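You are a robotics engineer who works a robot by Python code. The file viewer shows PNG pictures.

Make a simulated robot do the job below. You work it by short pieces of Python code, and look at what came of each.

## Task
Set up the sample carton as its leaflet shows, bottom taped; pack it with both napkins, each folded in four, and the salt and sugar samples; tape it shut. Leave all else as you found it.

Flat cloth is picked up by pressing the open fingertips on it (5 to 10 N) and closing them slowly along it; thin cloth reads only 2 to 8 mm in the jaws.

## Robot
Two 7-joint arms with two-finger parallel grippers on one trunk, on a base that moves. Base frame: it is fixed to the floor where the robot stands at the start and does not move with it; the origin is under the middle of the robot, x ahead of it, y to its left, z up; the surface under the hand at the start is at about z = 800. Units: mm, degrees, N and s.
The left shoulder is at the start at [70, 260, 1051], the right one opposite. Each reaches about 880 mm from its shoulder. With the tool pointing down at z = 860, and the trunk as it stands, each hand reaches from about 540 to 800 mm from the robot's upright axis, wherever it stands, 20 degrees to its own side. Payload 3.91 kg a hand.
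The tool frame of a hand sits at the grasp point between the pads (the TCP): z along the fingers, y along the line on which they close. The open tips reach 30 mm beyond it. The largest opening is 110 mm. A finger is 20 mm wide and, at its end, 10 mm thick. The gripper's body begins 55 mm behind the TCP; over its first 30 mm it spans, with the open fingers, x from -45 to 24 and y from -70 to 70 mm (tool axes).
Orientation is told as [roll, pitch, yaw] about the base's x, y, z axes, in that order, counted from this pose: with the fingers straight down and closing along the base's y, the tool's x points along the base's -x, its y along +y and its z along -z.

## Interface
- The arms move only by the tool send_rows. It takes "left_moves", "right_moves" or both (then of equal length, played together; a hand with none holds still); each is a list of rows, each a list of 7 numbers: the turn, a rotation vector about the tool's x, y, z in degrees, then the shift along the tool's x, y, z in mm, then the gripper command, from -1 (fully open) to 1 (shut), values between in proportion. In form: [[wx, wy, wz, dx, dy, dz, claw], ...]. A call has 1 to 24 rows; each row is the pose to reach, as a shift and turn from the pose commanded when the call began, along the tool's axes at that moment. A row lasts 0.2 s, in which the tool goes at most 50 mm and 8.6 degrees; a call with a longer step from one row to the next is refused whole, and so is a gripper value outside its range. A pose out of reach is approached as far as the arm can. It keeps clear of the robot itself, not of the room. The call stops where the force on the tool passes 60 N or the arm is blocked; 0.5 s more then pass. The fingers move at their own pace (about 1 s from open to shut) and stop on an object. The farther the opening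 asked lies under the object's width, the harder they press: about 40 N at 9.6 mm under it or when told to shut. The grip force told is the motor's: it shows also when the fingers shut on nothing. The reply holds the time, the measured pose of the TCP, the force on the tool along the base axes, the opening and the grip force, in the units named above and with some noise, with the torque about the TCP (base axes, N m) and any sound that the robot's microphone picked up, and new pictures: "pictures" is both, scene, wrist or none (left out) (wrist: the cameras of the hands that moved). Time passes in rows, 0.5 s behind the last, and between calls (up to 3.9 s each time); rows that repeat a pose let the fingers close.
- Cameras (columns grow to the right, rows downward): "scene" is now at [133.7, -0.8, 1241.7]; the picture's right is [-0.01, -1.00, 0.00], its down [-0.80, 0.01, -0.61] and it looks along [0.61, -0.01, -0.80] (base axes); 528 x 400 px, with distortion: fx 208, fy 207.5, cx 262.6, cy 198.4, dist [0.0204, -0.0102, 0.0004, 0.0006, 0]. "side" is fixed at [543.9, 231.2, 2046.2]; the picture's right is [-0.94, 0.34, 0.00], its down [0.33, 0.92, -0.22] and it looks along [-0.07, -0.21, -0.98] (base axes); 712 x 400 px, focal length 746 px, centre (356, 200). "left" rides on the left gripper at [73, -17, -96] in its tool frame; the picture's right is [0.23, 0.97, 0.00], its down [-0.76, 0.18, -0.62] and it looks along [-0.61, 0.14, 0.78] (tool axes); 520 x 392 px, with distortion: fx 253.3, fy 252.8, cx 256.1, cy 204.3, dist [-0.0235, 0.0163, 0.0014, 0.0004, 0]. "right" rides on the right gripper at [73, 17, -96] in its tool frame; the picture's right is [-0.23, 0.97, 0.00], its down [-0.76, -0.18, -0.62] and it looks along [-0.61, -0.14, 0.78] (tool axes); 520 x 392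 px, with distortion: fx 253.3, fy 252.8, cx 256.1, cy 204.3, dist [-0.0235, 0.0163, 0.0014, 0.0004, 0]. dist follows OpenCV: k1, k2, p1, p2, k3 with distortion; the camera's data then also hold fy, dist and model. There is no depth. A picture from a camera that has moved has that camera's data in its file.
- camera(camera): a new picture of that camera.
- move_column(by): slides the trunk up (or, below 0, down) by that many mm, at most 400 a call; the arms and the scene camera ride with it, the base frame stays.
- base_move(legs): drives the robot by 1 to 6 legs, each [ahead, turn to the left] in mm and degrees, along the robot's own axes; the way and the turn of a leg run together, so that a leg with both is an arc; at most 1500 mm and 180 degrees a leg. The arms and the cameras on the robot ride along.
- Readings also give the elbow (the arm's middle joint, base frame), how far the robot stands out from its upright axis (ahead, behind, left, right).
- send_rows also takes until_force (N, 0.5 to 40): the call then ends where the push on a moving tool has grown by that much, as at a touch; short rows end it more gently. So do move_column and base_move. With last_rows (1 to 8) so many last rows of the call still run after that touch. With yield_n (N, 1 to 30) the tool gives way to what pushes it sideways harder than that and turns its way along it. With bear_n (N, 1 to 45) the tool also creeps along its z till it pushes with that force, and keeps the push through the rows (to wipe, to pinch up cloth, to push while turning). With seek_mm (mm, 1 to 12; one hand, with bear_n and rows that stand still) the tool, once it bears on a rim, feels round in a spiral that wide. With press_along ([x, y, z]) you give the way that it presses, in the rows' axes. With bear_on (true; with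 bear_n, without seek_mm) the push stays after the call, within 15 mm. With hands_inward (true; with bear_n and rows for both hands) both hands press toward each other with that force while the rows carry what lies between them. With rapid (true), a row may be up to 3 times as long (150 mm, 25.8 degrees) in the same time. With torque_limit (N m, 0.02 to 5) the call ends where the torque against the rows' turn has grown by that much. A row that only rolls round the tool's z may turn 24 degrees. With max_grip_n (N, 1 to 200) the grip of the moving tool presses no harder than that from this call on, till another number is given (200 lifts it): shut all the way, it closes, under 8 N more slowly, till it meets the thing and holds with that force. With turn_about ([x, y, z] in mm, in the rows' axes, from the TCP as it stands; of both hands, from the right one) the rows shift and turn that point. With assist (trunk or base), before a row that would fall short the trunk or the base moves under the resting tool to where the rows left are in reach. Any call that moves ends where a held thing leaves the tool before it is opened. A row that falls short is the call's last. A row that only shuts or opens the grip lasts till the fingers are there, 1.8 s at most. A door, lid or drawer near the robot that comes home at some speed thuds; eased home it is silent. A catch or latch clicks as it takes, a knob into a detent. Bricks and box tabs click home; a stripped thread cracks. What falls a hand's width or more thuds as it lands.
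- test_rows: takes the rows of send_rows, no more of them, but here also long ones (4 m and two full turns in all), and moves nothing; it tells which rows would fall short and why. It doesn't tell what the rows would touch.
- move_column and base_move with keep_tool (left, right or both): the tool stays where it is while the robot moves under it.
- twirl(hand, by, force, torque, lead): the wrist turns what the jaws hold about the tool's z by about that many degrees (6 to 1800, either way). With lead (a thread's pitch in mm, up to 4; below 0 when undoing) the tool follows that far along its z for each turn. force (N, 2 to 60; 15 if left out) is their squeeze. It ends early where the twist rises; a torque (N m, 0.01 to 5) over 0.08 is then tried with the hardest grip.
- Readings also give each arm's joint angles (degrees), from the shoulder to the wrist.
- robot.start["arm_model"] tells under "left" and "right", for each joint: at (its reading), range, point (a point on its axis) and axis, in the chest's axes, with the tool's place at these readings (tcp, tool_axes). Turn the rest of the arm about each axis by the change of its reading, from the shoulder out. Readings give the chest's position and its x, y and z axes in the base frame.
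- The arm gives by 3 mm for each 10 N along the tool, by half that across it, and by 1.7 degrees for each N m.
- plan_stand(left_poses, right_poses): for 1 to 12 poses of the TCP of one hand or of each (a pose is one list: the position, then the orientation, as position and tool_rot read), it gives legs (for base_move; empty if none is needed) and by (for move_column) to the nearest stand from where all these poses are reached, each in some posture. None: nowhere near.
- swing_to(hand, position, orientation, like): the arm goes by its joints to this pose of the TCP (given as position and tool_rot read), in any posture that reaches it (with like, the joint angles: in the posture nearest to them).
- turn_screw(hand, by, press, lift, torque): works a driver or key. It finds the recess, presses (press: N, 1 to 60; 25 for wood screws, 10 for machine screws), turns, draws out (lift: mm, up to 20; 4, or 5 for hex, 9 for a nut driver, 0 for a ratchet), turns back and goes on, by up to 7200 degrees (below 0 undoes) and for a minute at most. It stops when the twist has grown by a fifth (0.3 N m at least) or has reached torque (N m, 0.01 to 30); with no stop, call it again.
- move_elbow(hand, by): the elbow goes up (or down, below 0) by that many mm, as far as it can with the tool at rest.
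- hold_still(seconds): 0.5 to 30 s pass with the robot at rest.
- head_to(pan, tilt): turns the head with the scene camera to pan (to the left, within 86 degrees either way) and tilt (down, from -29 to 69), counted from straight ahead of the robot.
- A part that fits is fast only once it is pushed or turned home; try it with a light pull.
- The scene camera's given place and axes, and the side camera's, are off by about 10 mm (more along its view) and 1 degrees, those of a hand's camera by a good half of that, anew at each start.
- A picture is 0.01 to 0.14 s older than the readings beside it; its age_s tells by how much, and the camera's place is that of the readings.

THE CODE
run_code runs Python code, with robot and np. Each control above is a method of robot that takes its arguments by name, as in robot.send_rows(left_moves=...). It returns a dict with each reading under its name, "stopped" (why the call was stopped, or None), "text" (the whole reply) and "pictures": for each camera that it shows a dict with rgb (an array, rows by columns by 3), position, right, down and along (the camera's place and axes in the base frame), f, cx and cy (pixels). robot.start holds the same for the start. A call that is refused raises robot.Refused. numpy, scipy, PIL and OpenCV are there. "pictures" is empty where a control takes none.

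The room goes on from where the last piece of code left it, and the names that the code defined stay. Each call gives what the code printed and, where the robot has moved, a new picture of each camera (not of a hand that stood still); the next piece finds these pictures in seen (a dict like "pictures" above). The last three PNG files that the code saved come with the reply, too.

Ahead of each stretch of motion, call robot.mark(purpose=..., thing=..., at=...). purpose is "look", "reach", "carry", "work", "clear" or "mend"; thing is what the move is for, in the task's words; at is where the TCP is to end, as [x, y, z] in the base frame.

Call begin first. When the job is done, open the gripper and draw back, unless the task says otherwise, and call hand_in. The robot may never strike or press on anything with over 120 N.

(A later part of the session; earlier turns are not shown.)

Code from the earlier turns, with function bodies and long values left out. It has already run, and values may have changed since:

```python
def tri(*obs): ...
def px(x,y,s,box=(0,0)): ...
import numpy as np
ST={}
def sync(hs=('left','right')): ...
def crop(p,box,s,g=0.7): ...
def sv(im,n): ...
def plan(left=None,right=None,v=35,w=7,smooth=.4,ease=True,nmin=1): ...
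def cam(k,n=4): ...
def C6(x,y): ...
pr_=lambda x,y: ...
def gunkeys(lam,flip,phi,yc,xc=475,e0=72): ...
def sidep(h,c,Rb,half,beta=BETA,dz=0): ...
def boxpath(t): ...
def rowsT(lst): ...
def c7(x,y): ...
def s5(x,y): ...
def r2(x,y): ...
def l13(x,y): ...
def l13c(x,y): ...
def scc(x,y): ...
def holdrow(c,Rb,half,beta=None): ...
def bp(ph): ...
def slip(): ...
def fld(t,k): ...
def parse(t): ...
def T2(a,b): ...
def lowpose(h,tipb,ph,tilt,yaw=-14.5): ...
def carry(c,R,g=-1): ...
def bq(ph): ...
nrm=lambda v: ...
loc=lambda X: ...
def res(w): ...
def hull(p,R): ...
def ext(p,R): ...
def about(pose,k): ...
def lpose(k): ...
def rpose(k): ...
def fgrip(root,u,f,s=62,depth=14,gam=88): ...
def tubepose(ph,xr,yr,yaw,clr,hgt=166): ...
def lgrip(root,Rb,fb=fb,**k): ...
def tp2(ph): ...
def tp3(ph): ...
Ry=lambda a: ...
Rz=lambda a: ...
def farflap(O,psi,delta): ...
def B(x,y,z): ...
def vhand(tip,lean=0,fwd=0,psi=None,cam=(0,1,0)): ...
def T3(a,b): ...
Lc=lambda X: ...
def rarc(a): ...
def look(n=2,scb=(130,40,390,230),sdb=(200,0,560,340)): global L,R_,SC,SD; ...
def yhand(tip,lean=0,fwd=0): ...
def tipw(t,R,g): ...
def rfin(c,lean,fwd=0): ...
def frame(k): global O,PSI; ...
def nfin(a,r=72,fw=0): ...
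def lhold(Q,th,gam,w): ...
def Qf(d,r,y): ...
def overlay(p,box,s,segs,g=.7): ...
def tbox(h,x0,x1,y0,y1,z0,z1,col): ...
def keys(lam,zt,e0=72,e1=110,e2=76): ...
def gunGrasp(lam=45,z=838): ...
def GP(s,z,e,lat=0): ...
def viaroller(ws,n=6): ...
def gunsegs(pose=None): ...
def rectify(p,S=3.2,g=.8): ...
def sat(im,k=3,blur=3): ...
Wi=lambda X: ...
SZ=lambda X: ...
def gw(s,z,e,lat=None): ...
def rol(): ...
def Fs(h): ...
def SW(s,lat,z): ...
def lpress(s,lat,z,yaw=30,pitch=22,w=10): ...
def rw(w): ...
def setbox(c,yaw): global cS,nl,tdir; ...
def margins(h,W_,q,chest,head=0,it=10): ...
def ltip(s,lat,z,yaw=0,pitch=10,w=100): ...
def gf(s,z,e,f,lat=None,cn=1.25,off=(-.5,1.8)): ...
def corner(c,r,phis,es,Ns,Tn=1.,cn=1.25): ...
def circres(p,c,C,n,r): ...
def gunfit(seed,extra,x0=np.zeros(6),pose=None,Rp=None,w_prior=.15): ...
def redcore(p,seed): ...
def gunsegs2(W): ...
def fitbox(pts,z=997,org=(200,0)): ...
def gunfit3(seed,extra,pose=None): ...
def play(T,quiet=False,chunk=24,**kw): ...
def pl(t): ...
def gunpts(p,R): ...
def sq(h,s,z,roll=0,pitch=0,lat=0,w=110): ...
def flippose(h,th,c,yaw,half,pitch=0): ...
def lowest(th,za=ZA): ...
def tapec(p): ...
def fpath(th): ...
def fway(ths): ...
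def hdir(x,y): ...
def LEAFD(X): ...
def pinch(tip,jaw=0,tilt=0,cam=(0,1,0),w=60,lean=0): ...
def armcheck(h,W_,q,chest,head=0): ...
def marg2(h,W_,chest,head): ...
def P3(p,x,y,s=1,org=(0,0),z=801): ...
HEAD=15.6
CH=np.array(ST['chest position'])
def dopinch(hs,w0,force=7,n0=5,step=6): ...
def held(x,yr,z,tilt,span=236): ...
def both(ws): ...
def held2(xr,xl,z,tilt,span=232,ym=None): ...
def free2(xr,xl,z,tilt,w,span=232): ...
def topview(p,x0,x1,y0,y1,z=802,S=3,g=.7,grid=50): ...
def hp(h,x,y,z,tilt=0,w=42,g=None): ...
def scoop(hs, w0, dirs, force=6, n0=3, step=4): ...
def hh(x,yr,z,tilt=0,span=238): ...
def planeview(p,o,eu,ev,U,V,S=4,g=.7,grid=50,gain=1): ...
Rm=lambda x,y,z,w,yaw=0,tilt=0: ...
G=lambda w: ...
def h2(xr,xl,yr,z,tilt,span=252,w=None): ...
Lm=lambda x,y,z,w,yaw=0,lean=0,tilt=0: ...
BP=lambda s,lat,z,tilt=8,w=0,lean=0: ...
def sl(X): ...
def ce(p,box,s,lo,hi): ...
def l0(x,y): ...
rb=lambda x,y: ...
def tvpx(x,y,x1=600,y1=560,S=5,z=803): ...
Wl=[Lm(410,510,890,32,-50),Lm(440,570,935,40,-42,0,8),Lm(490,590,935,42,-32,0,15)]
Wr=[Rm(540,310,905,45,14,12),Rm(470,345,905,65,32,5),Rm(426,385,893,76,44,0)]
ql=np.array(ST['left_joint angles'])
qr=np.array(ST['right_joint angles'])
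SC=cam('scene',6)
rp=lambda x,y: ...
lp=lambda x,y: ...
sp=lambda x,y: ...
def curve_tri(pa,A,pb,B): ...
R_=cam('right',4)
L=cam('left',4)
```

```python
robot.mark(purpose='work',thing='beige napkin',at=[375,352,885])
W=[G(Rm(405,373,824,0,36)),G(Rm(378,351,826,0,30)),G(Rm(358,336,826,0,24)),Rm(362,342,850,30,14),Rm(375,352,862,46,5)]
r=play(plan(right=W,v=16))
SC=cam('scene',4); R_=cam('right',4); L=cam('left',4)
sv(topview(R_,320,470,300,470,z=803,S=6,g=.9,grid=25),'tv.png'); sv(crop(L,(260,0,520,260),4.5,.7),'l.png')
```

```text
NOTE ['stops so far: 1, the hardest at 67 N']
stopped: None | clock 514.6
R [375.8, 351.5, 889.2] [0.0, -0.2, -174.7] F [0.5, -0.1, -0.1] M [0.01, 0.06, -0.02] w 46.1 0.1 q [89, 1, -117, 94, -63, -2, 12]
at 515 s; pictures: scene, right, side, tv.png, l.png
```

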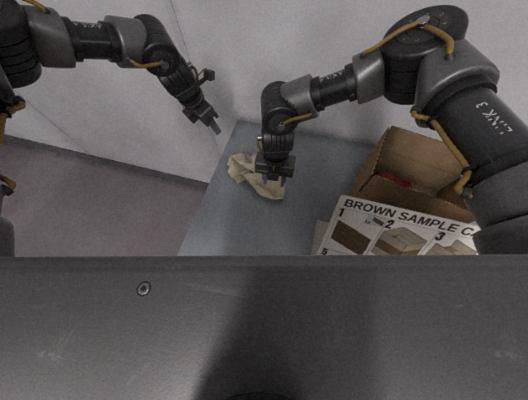

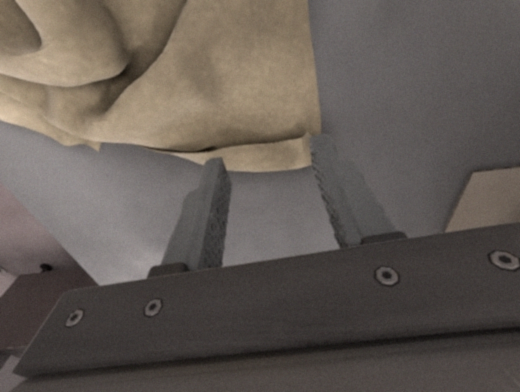

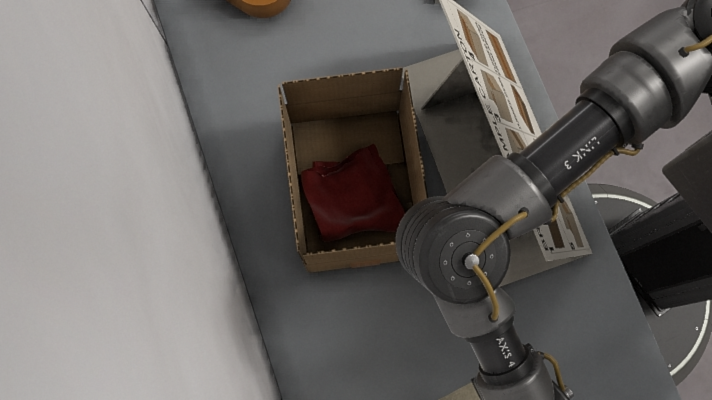

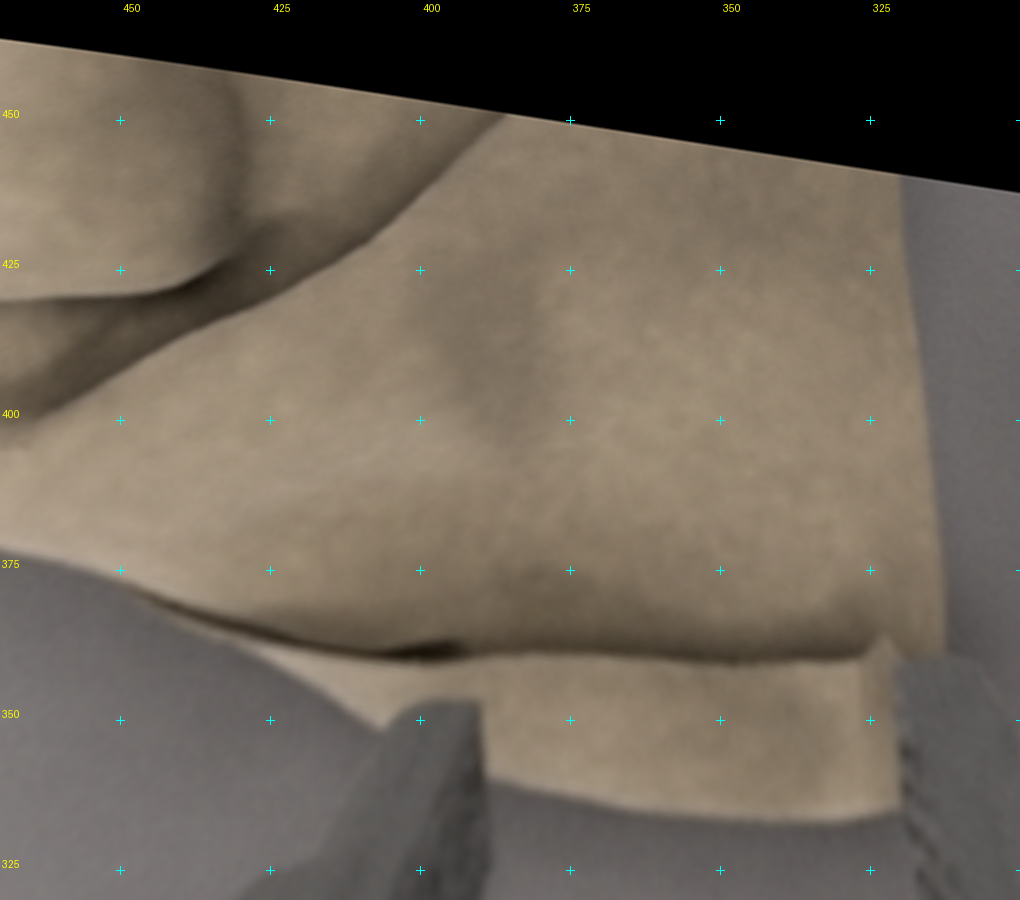

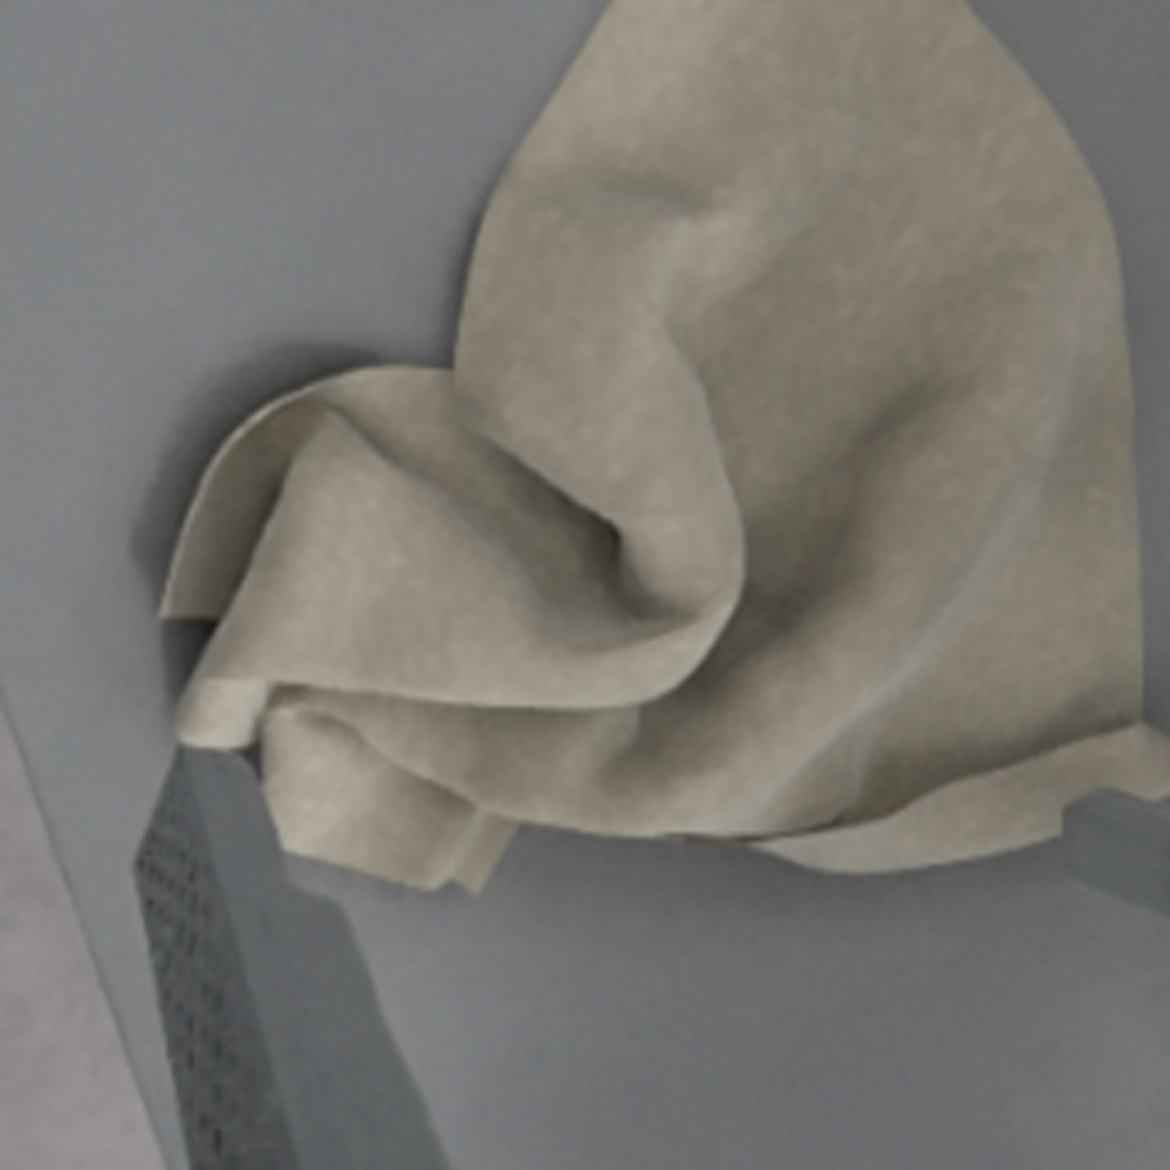

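```python
robot.mark(purpose='work',thing='beige napkin',at=[325,325,860])
W=[Rm(380,324,830,46,4),Rm(378,322,810,46,4),Rm(365,321,808.5,46,4),Rm(340,319,808.5,46,4),Rm(314,317,808.5,46,4),Rm(312,319,822,46,4),Rm(325,326,838,46,4)]
print(margins('right',W,np.array(ST['right_joint angles']),CH,HEAD))
r=play(plan(right=W,v=14,smooth=.25))
SC=cam('scene',4); R_=cam('right',4); L=cam('left',4)
sv(topview(R_,270,420,270,440,z=802,S=6,g=.9,grid=25),'tv.png'); sv(topview(SC,270,620,260,580,z=802,S=3.5,g=.9),'ts.png')
```

```text
[21, 20, 21, 21, 20, 20, 21]
NOTE ['stops so far: 1, the hardest at 67 N']
stopped: None | clock 517.5
R [325.8, 325.4, 865.5] [0.0, -0.3, -175.8] F [0.2, 0.4, 0.3] M [-0.06, 0.03, 0.0] w 46.1 0.1 q [86, 2, -118, 103, -63, -10, 21]
at 518 s; pictures: scene, right, side, tv.png, ts.png
```

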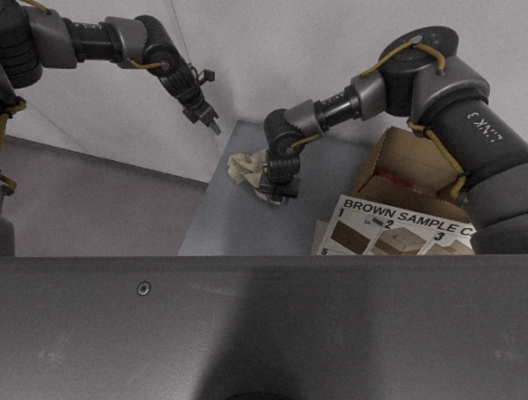

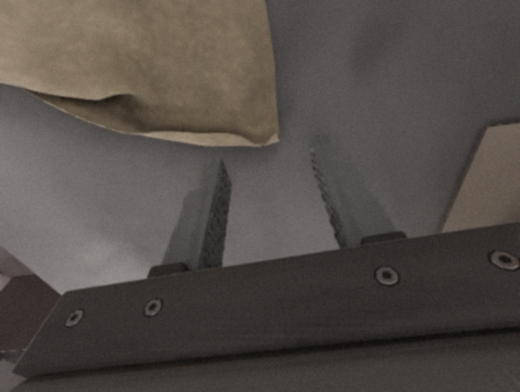

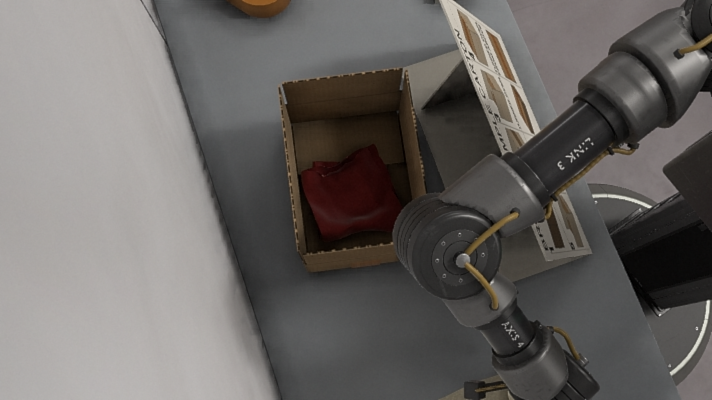

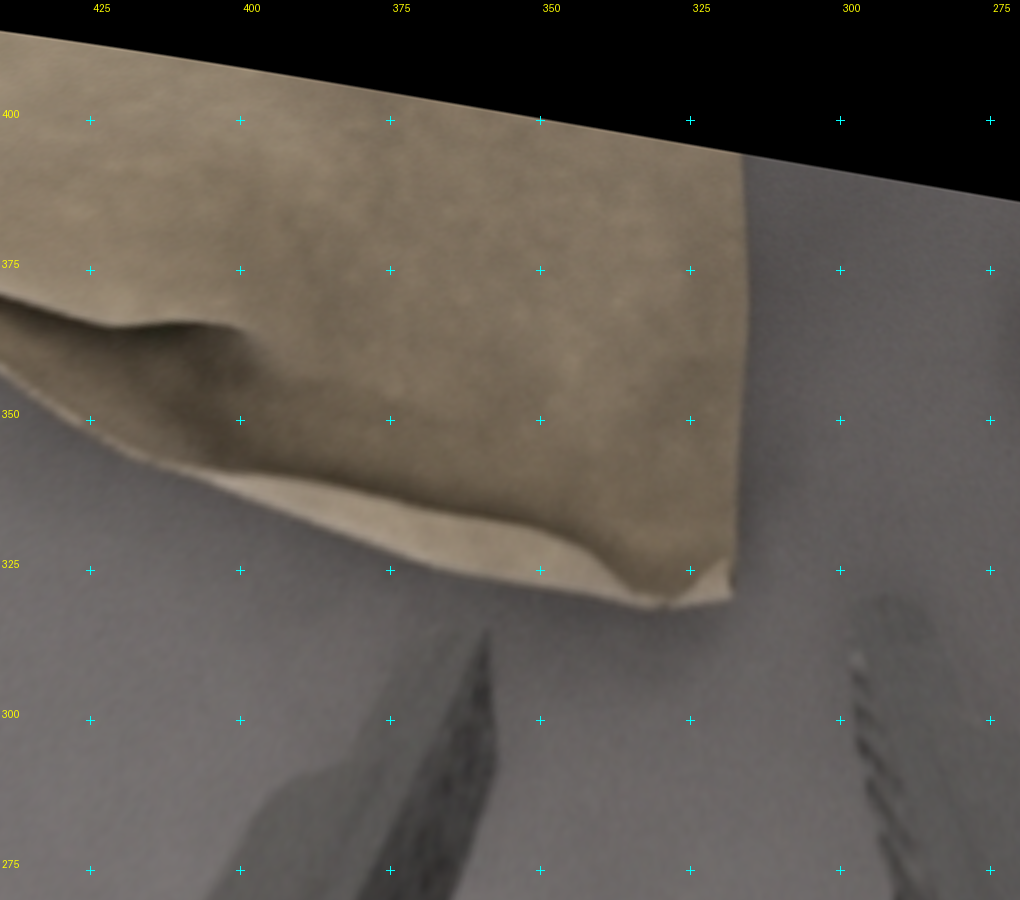

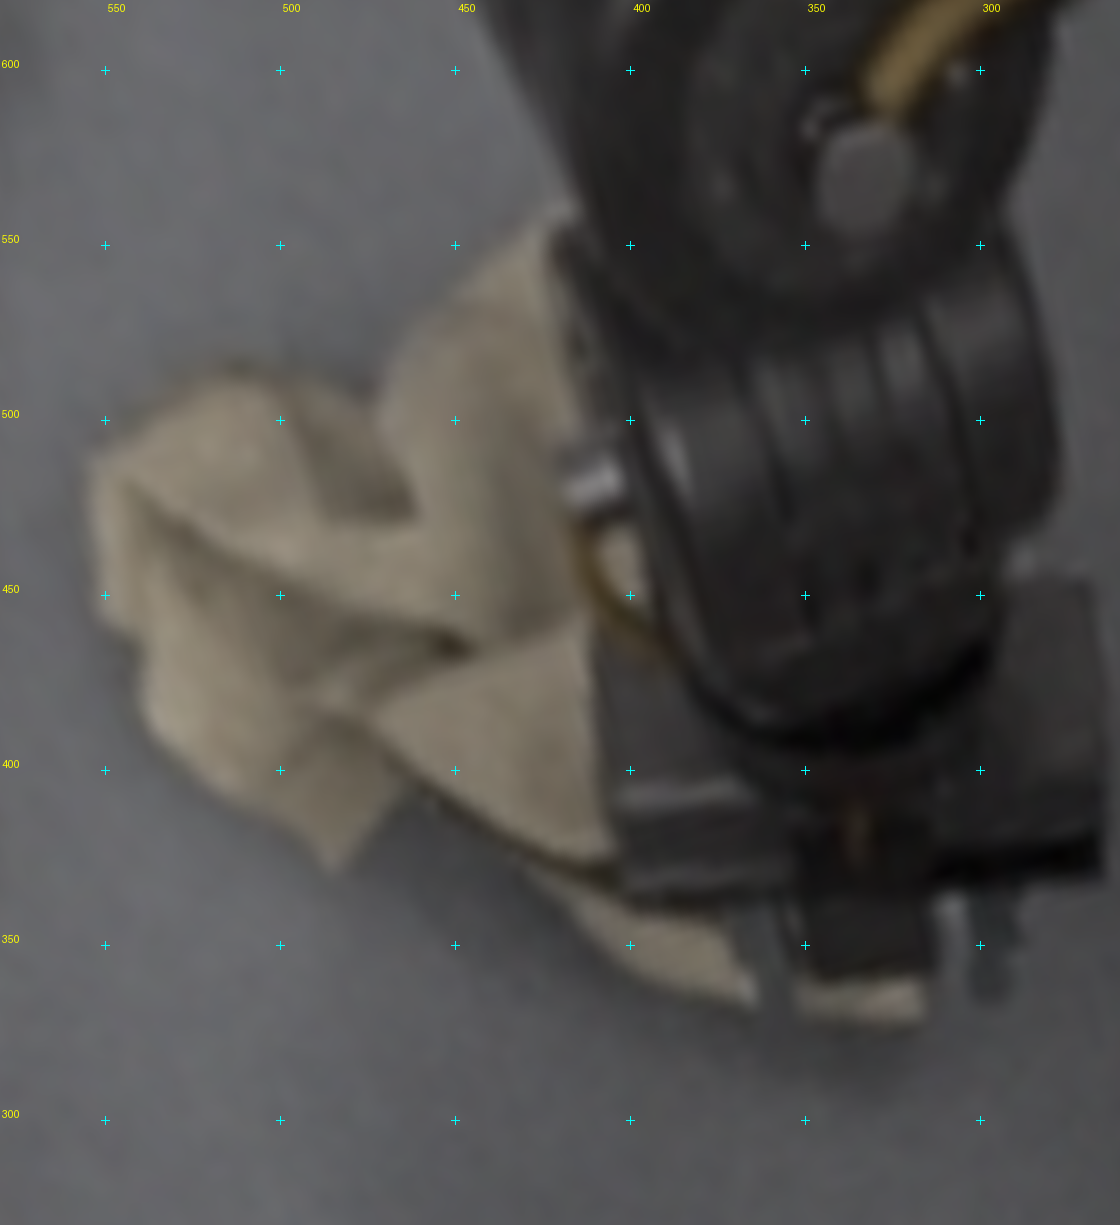

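```python
r=play(plan(right=[Rm(340,334,808,46,0)],v=15))
robot.mark(purpose='work',thing='beige napkin',at=[340,355,832])
r=scoop(['right'],46,{'right':(0,1,0)},force=6)
sync(['right'])
R_=cam('right',4); SC=cam('scene',4); L=cam('left',4)
sv(crop(R_,(60,0,460,280),3.6,.9),'r.png'); sv(topview(SC,270,620,260,580,z=802,S=3.5,g=.9),'ts.png')
qr=np.array(ST['right_joint angles'])
armcheck('right',[G(Rm(300,345,825,0,0)),G(Rm(260,335,830,0,5)),G(Rm(240,335,830,0,5))],qr,CH,HEAD)
```

```text
NOTE ['stops so far: 1, the hardest at 67 N']
stopped: None | clock 518.6
R [340.5, 332.6, 834.9] [0.0, 0.0, -179.7] F [0.2, 0.7, 0.8] M [-0.08, 0.03, 0.0] w 46.1 0.0 q [82, 2, -120, 96, -61, -11, 19]
NOTE ['left_mean force: [0.56, 0.4, 0.01]', 'right_mean force: [0.64, -0.86, 5.84]', 'stops so far: 1, the hardest at 67 N']
stopped: None | clock 522.0
R [340.4, 354.5, 831.7] [0.0, 0.0, -179.6] F [-0.2, -1.1, 8.3] M [-0.05, 0.03, 0.0] w 9.0 11.3 q [82, -1, -119, 92, -61, -9, 18]
  r [300. 345. 855.] err 0 marg 20 [84, -2, -117, 103, -64, -12, 29] el [ 406.  164. 1225.] leaf 160 xmax 406
  r [260. 335. 860.] err 0 marg 19 [84, -4, -119, 110, -65, -15, 33] el [ 400.  178. 1227.] leaf 151 xmax 400
  r [240. 335. 860.] err 0 marg 17 [84, -6, -119, 112, -65, -16, 37] el [ 394.  191. 1227.] leaf 151 xmax 394
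at 522 s; pictures: scene, right, side, r.png, ts.png
```

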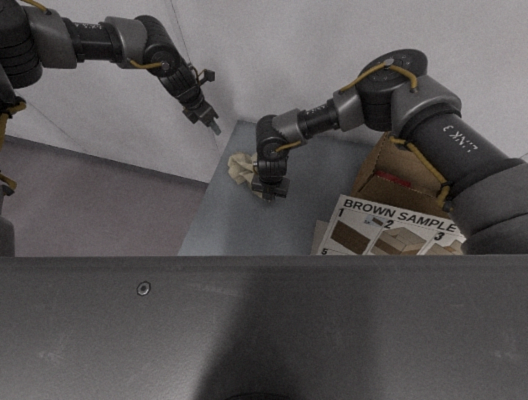

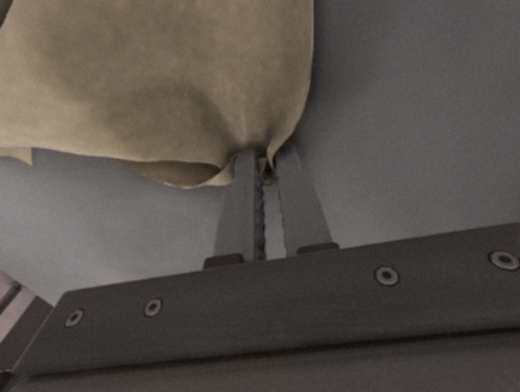

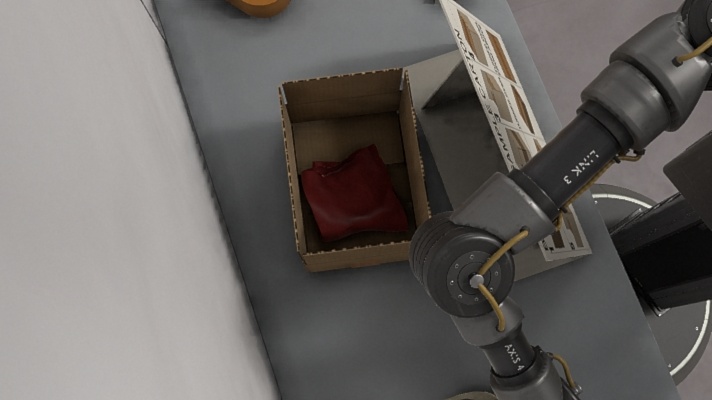

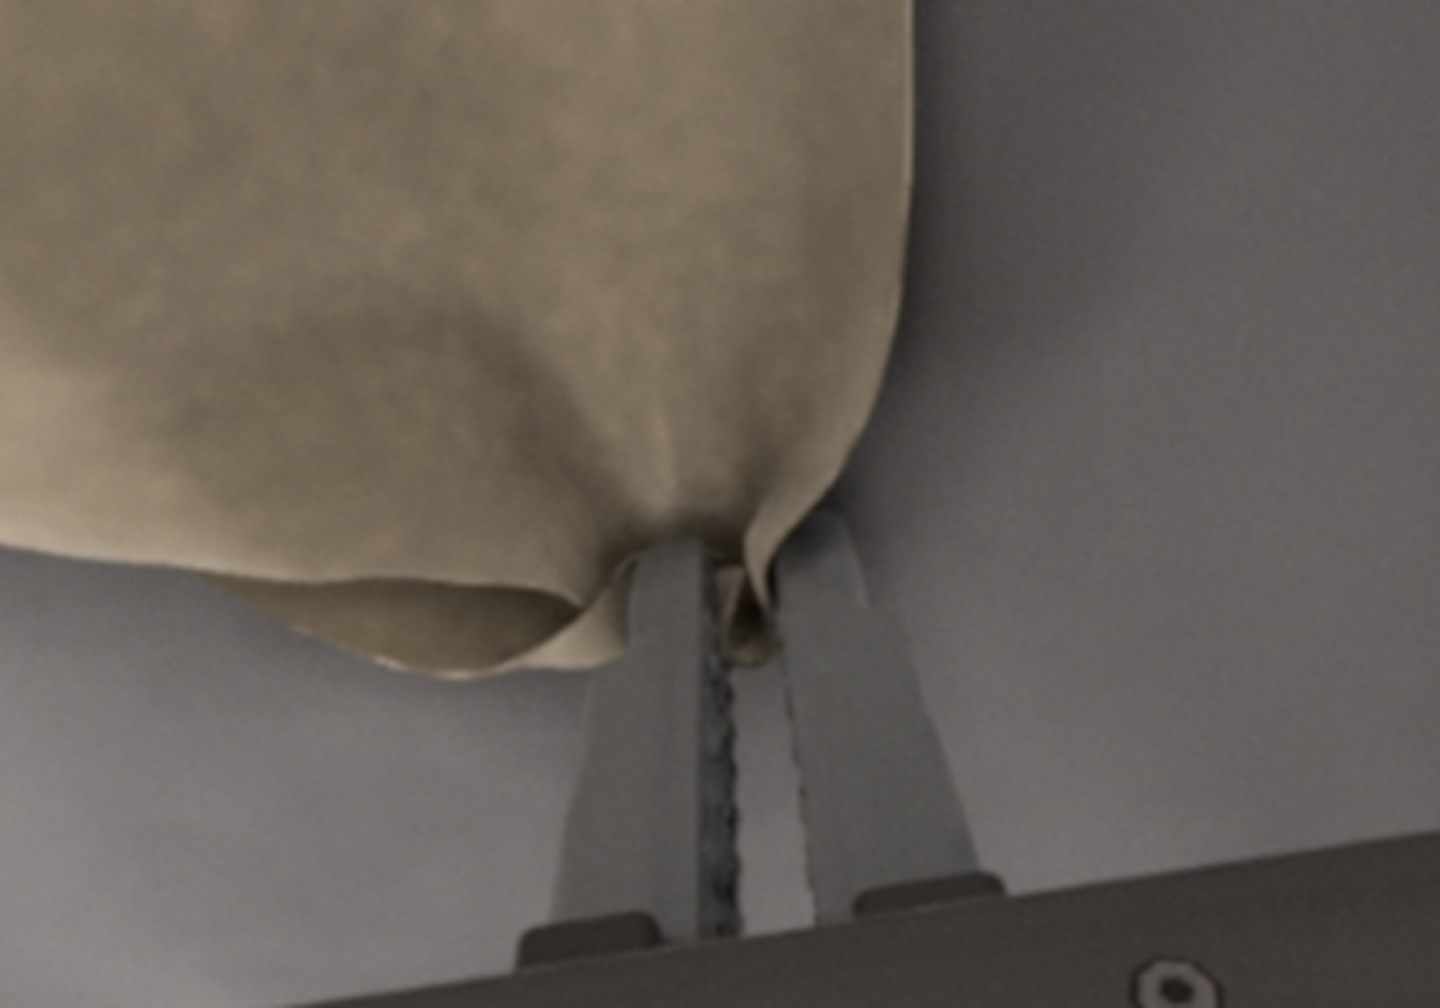

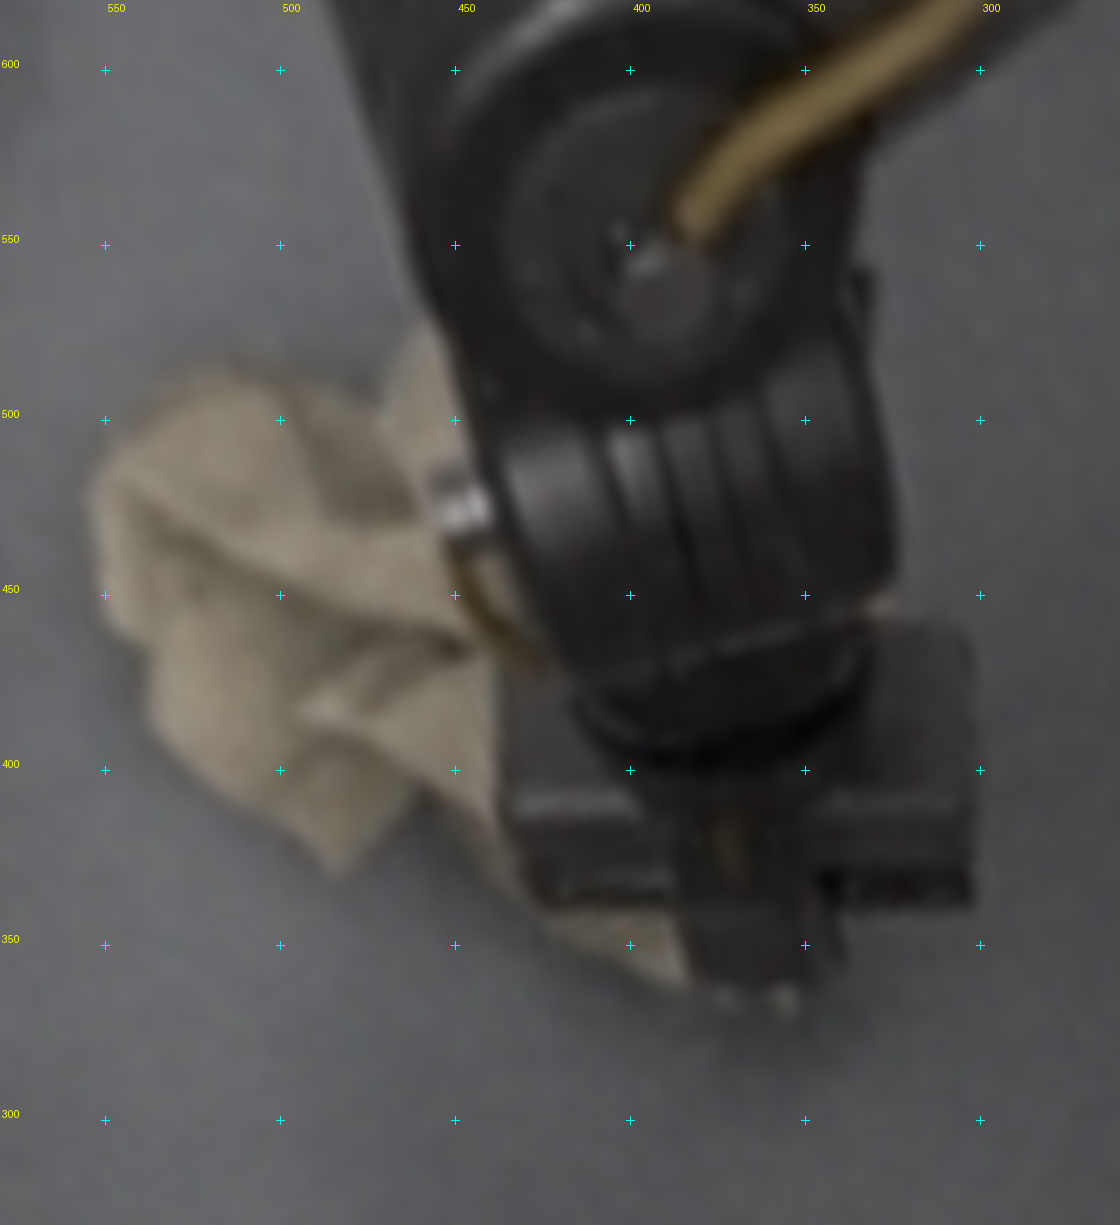

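```python
Wr=[G(Rm(339,345,815,0,0)),G(Rm(340,305,835,0,0)),G(Rm(345,255,845,0,0))]
Wl=[Lm(470,580,925,44,-45,0,10),Lm(420,540,900,46,-70,0,4),Lm(385,490,868,46,-90)]
robot.mark(purpose='reach',thing='beige napkin',at=[385,490,898])
r=play(plan(left=Wl,right=Wr,v=22,w=7))
R_=cam('right',4); SC=cam('scene',4); L=cam('left',4)
sv(crop(R_,(0,0,460,280),3.2,.9),'r.png'); sv(topview(L,310,500,390,580,z=802,S=6,g=.8,grid=25),'tv.png'); sv(crop(SC,(200,100,340,230),9,.8),'sc.png')
```

```text
NOTE ['stops so far: 1, the hardest at 67 N']
stopped: None | clock 524.7
L [384.3, 490.7, 896.1] [0.0, -0.1, 90.1] F [1.2, 0.5, 0.0] M [-0.06, 0.15, 0.01] w 44.0 0.0 q [96, 6, -128, 92, -53, 4, -110]
R [344.8, 254.6, 873.6] [0.0, 0.0, 179.9] F [0.5, 0.6, 0.2] M [-0.08, 0.07, -0.01] w 2.2 17.1 q [87, 14, -119, 112, -63, -13, 22]
at 525 s; pictures: scene, right, left, side, r.png, tv.png, sc.png
```

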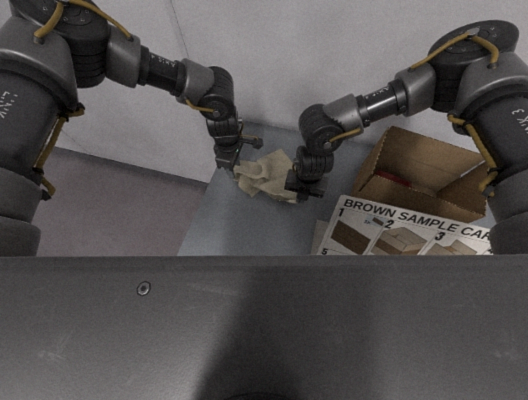

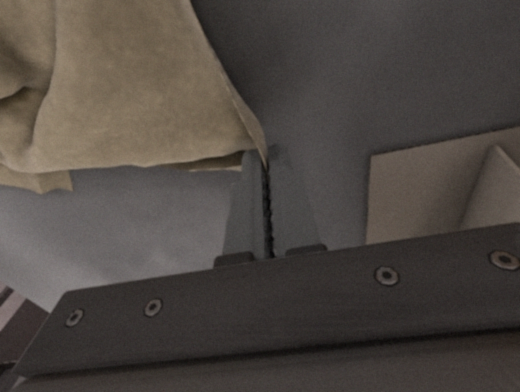

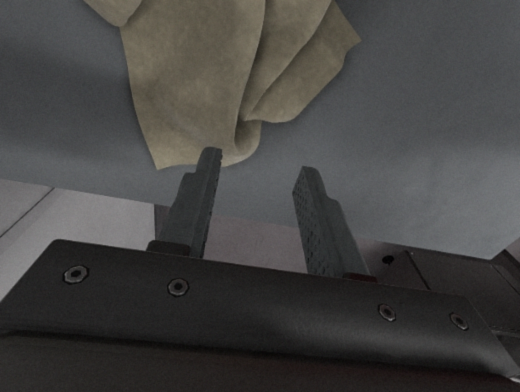

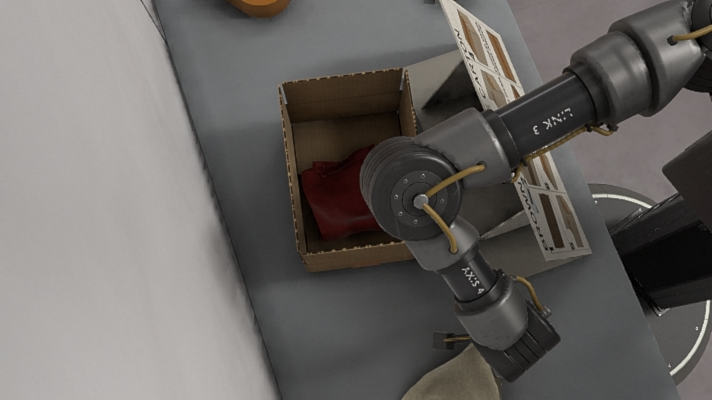

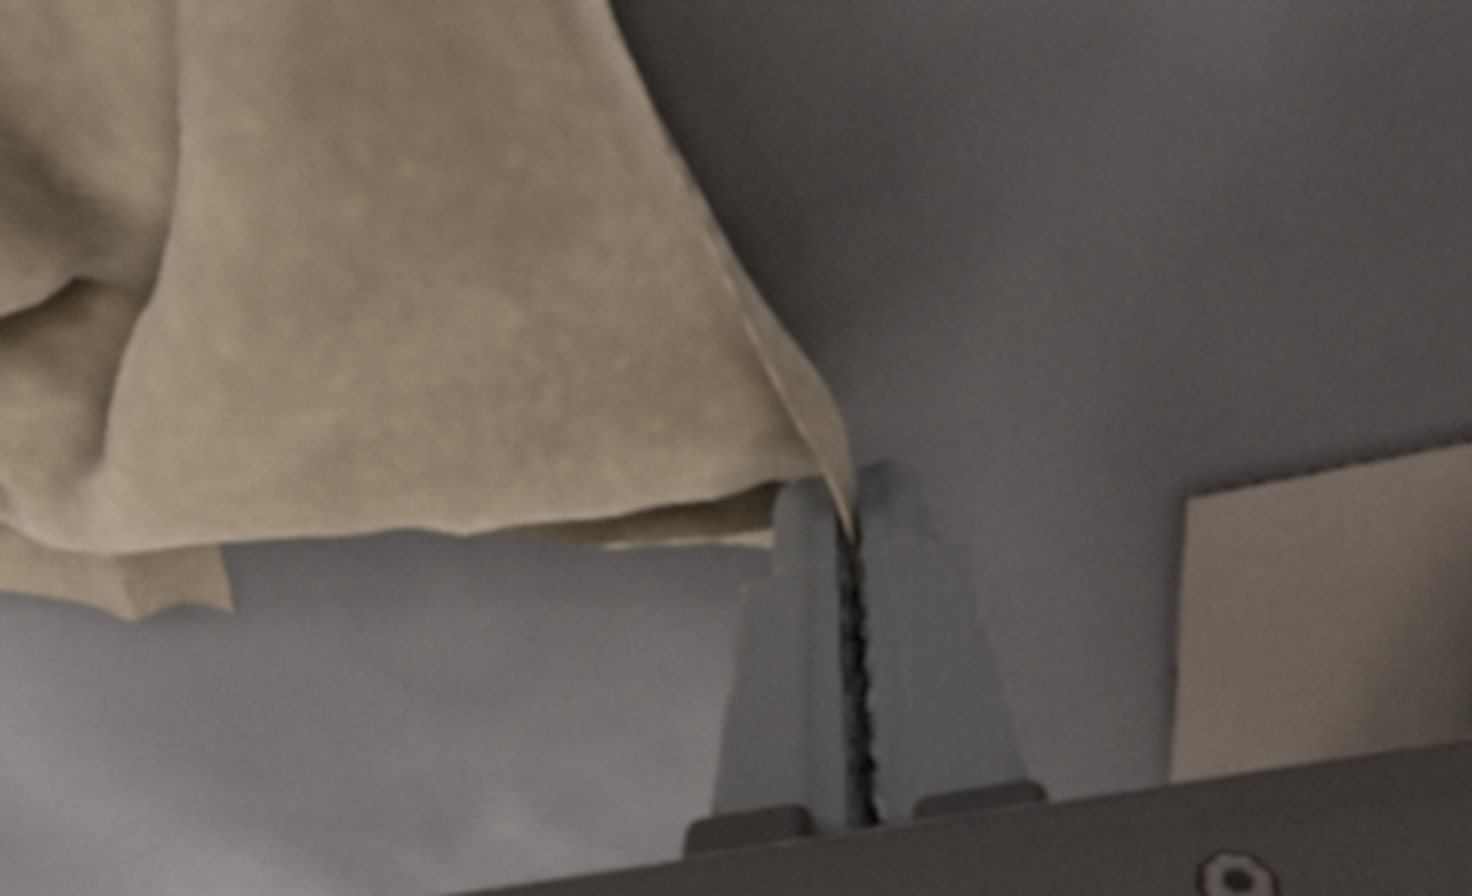

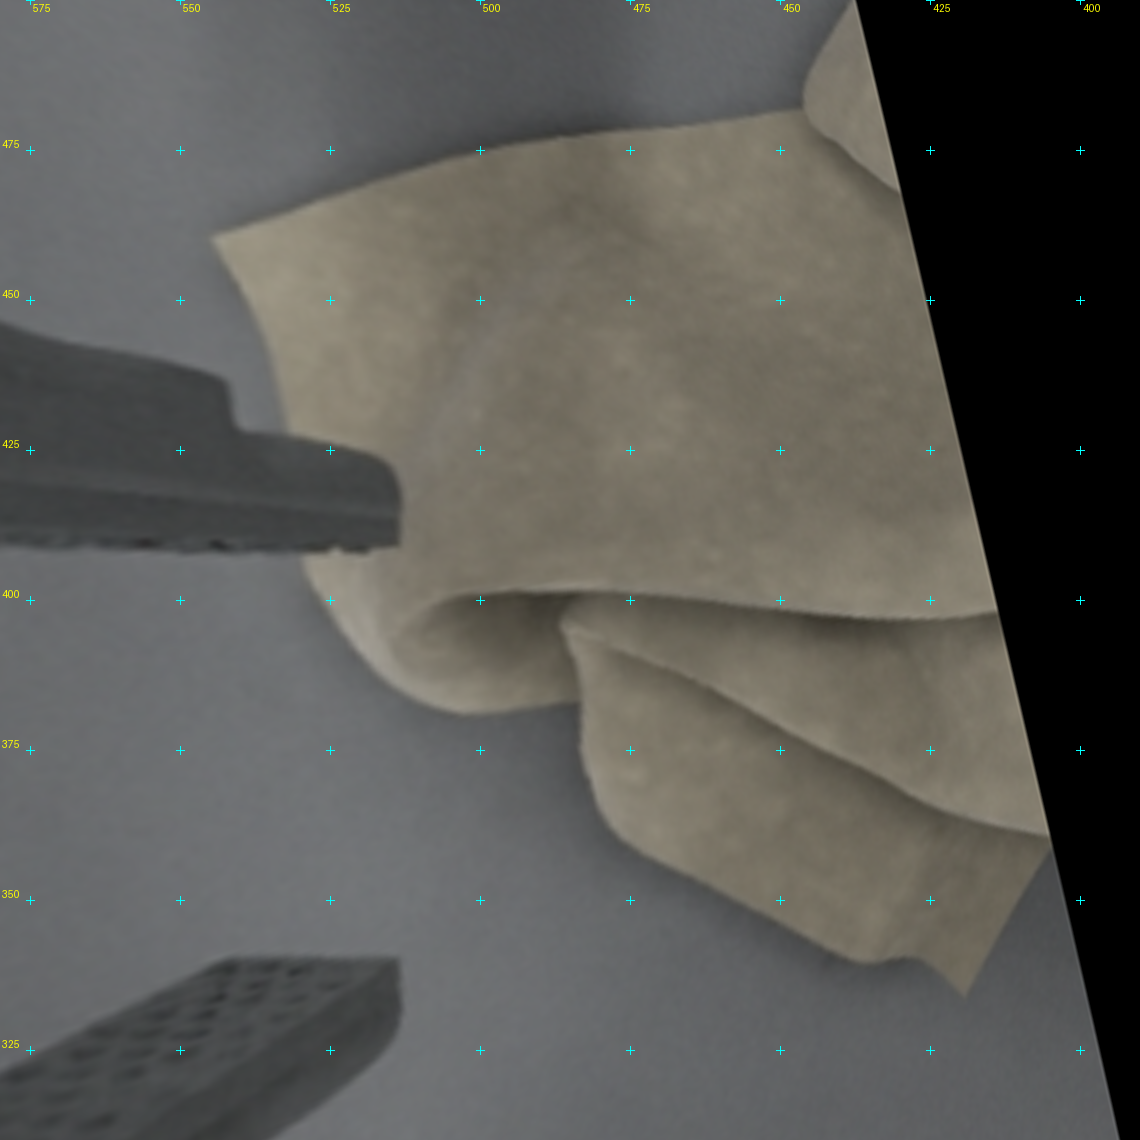

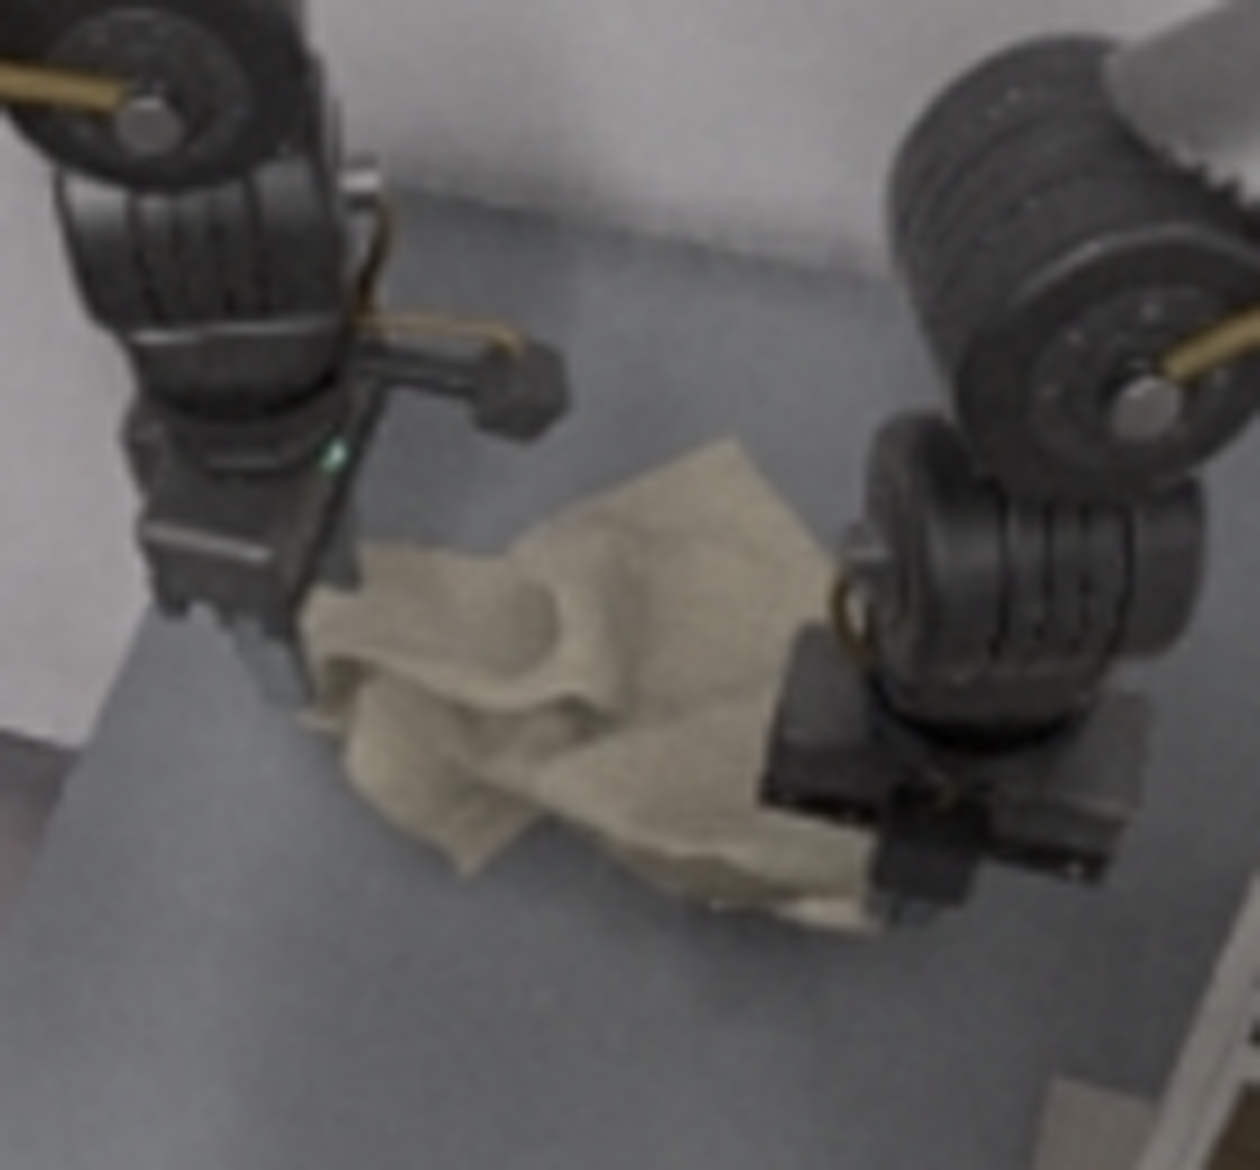

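```python
robot.mark(purpose='reach',thing='beige napkin',at=[352,427,832])
r=play(plan(left=[Lm(358,440,848,42,-45),Lm(351.5,427,826,42,-26),Lm(351.5,427,809,42,-26)],v=20,w=8))
L=cam('left',4); sv(topview(L,310,420,370,490,z=802,S=8,g=.8,grid=25),'tv.png')
```

```text
NOTE ['stops so far: 1, the hardest at 67 N']
stopped: None | clock 527.3
L [351.0, 427.4, 836.7] [0.0, 0.1, 154.0] F [0.6, 0.7, 0.0] M [-0.1, 0.06, 0.02] w 44.0 0.1 q [82, 3, -118, 89, -62, -8, -45]
at 527 s; pictures: scene, left, side, tv.png
```

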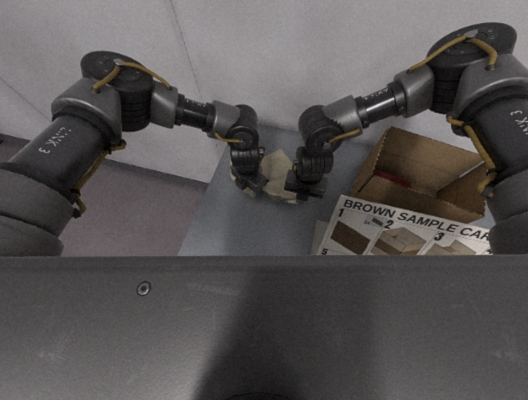

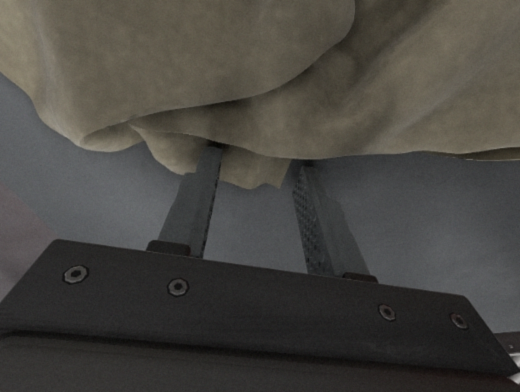

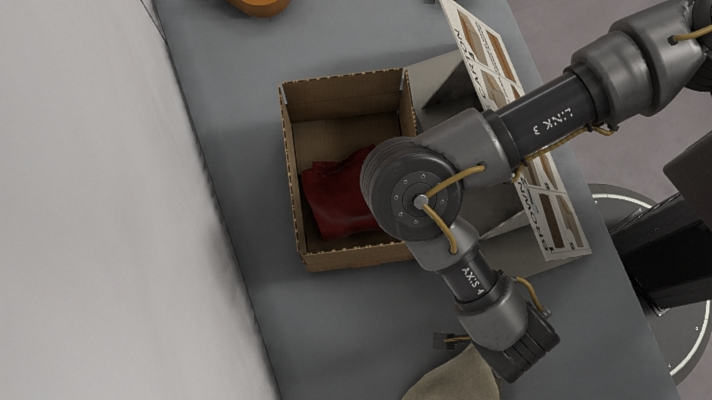

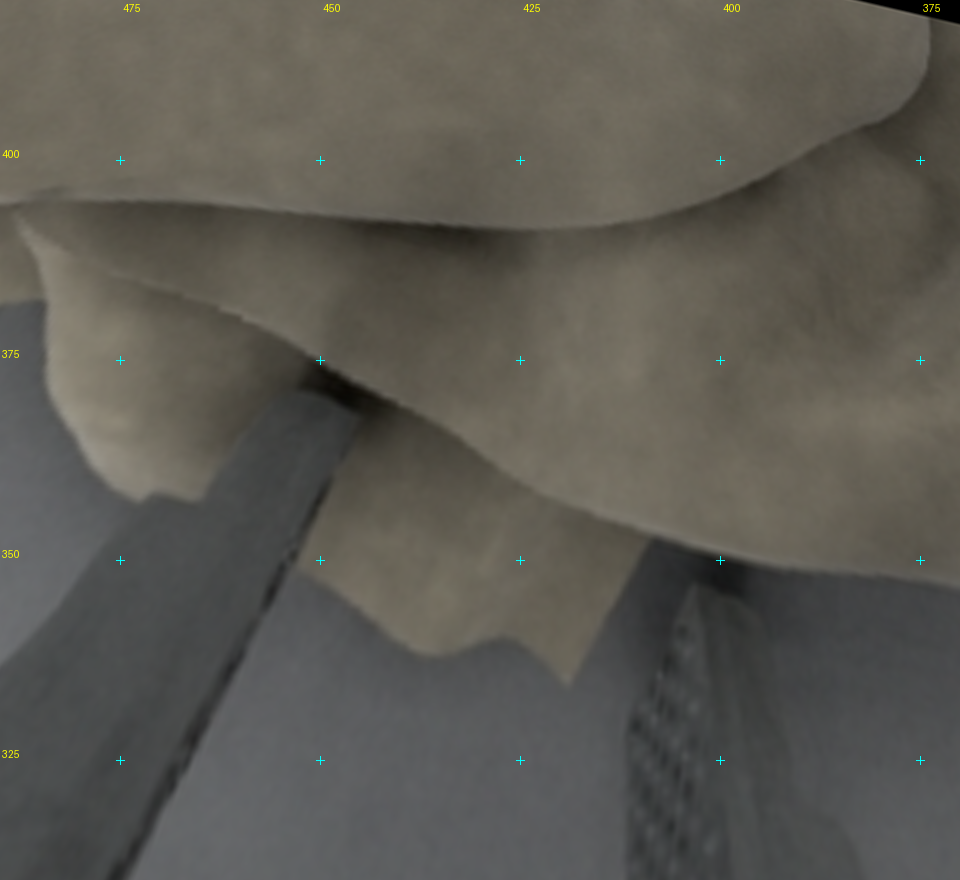

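```python
r=play({'left':[Lm(349,428,807,42,-26)]})
robot.mark(purpose='work',thing='beige napkin',at=[358,446,832])
r=scoop(['left'],42,{'left':(0.438,0.899,0)},force=6)
sync(['left'])
L=cam('left',3); sv(crop(L,(100,0,480,260),4,.7),'l0.png')
robot.mark(purpose='carry',thing='beige napkin',at=[350,500,900])
Wl=[G(Lm(352,455,818,0,-32)),G(Lm(345,485,870,0,-60))]
Wr=[G(Rm(345,257,852,0,0)),G(Rm(345,265,875,0,0))]
r=play(plan(left=Wl,right=Wr,v=18))
SC=cam('scene',3); L=cam('left',3)
sv(crop(SC,(200,100,340,230),9,.8),'sc.png'); sv(crop(L,(60,0,480,260),3.6,.7),'l.png')
```

```text
NOTE ['stops so far: 1, the hardest at 67 N']
stopped: None | clock 527.8
L [348.6, 428.8, 834.7] [0.0, 0.1, 153.9] F [0.6, 0.2, 0.2] M [-0.04, 0.07, 0.03] w 44.0 0.1 q [82, 3, -118, 90, -62, -8, -45]
NOTE ['left_mean force: [0.25, -0.69, 5.37]', 'right_mean force: [0.56, 0.27, 0.26]', 'stops so far: 1, the hardest at 67 N']
stopped: None | clock 530.8
L [356.7, 445.2, 831.1] [-0.2, 0.1, 154.0] F [0.4, -0.7, 5.4] M [-0.02, 0.13, 0.02] w 2.1 28.7 q [82, 4, -118, 88, -61, -8, -48]
NOTE ['stops so far: 1, the hardest at 67 N']
stopped: None | clock 532.7
L [345.1, 486.7, 897.3] [0.3, 0.0, 120.0] F [0.8, 0.6, 0.0] M [-0.09, 0.1, 0.03] w 2.1 28.8 q [92, 11, -120, 101, -60, -3, -77]
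R [344.6, 264.7, 902.8] [0.0, 0.0, 179.9] F [0.2, 0.1, 0.1] M [-0.03, 0.03, -0.01] w 2.2 16.2 q [90, 13, -117, 114, -65, -10, 24]
at 533 s; pictures: scene, right, left, side, l0.png, sc.png, l.png
```

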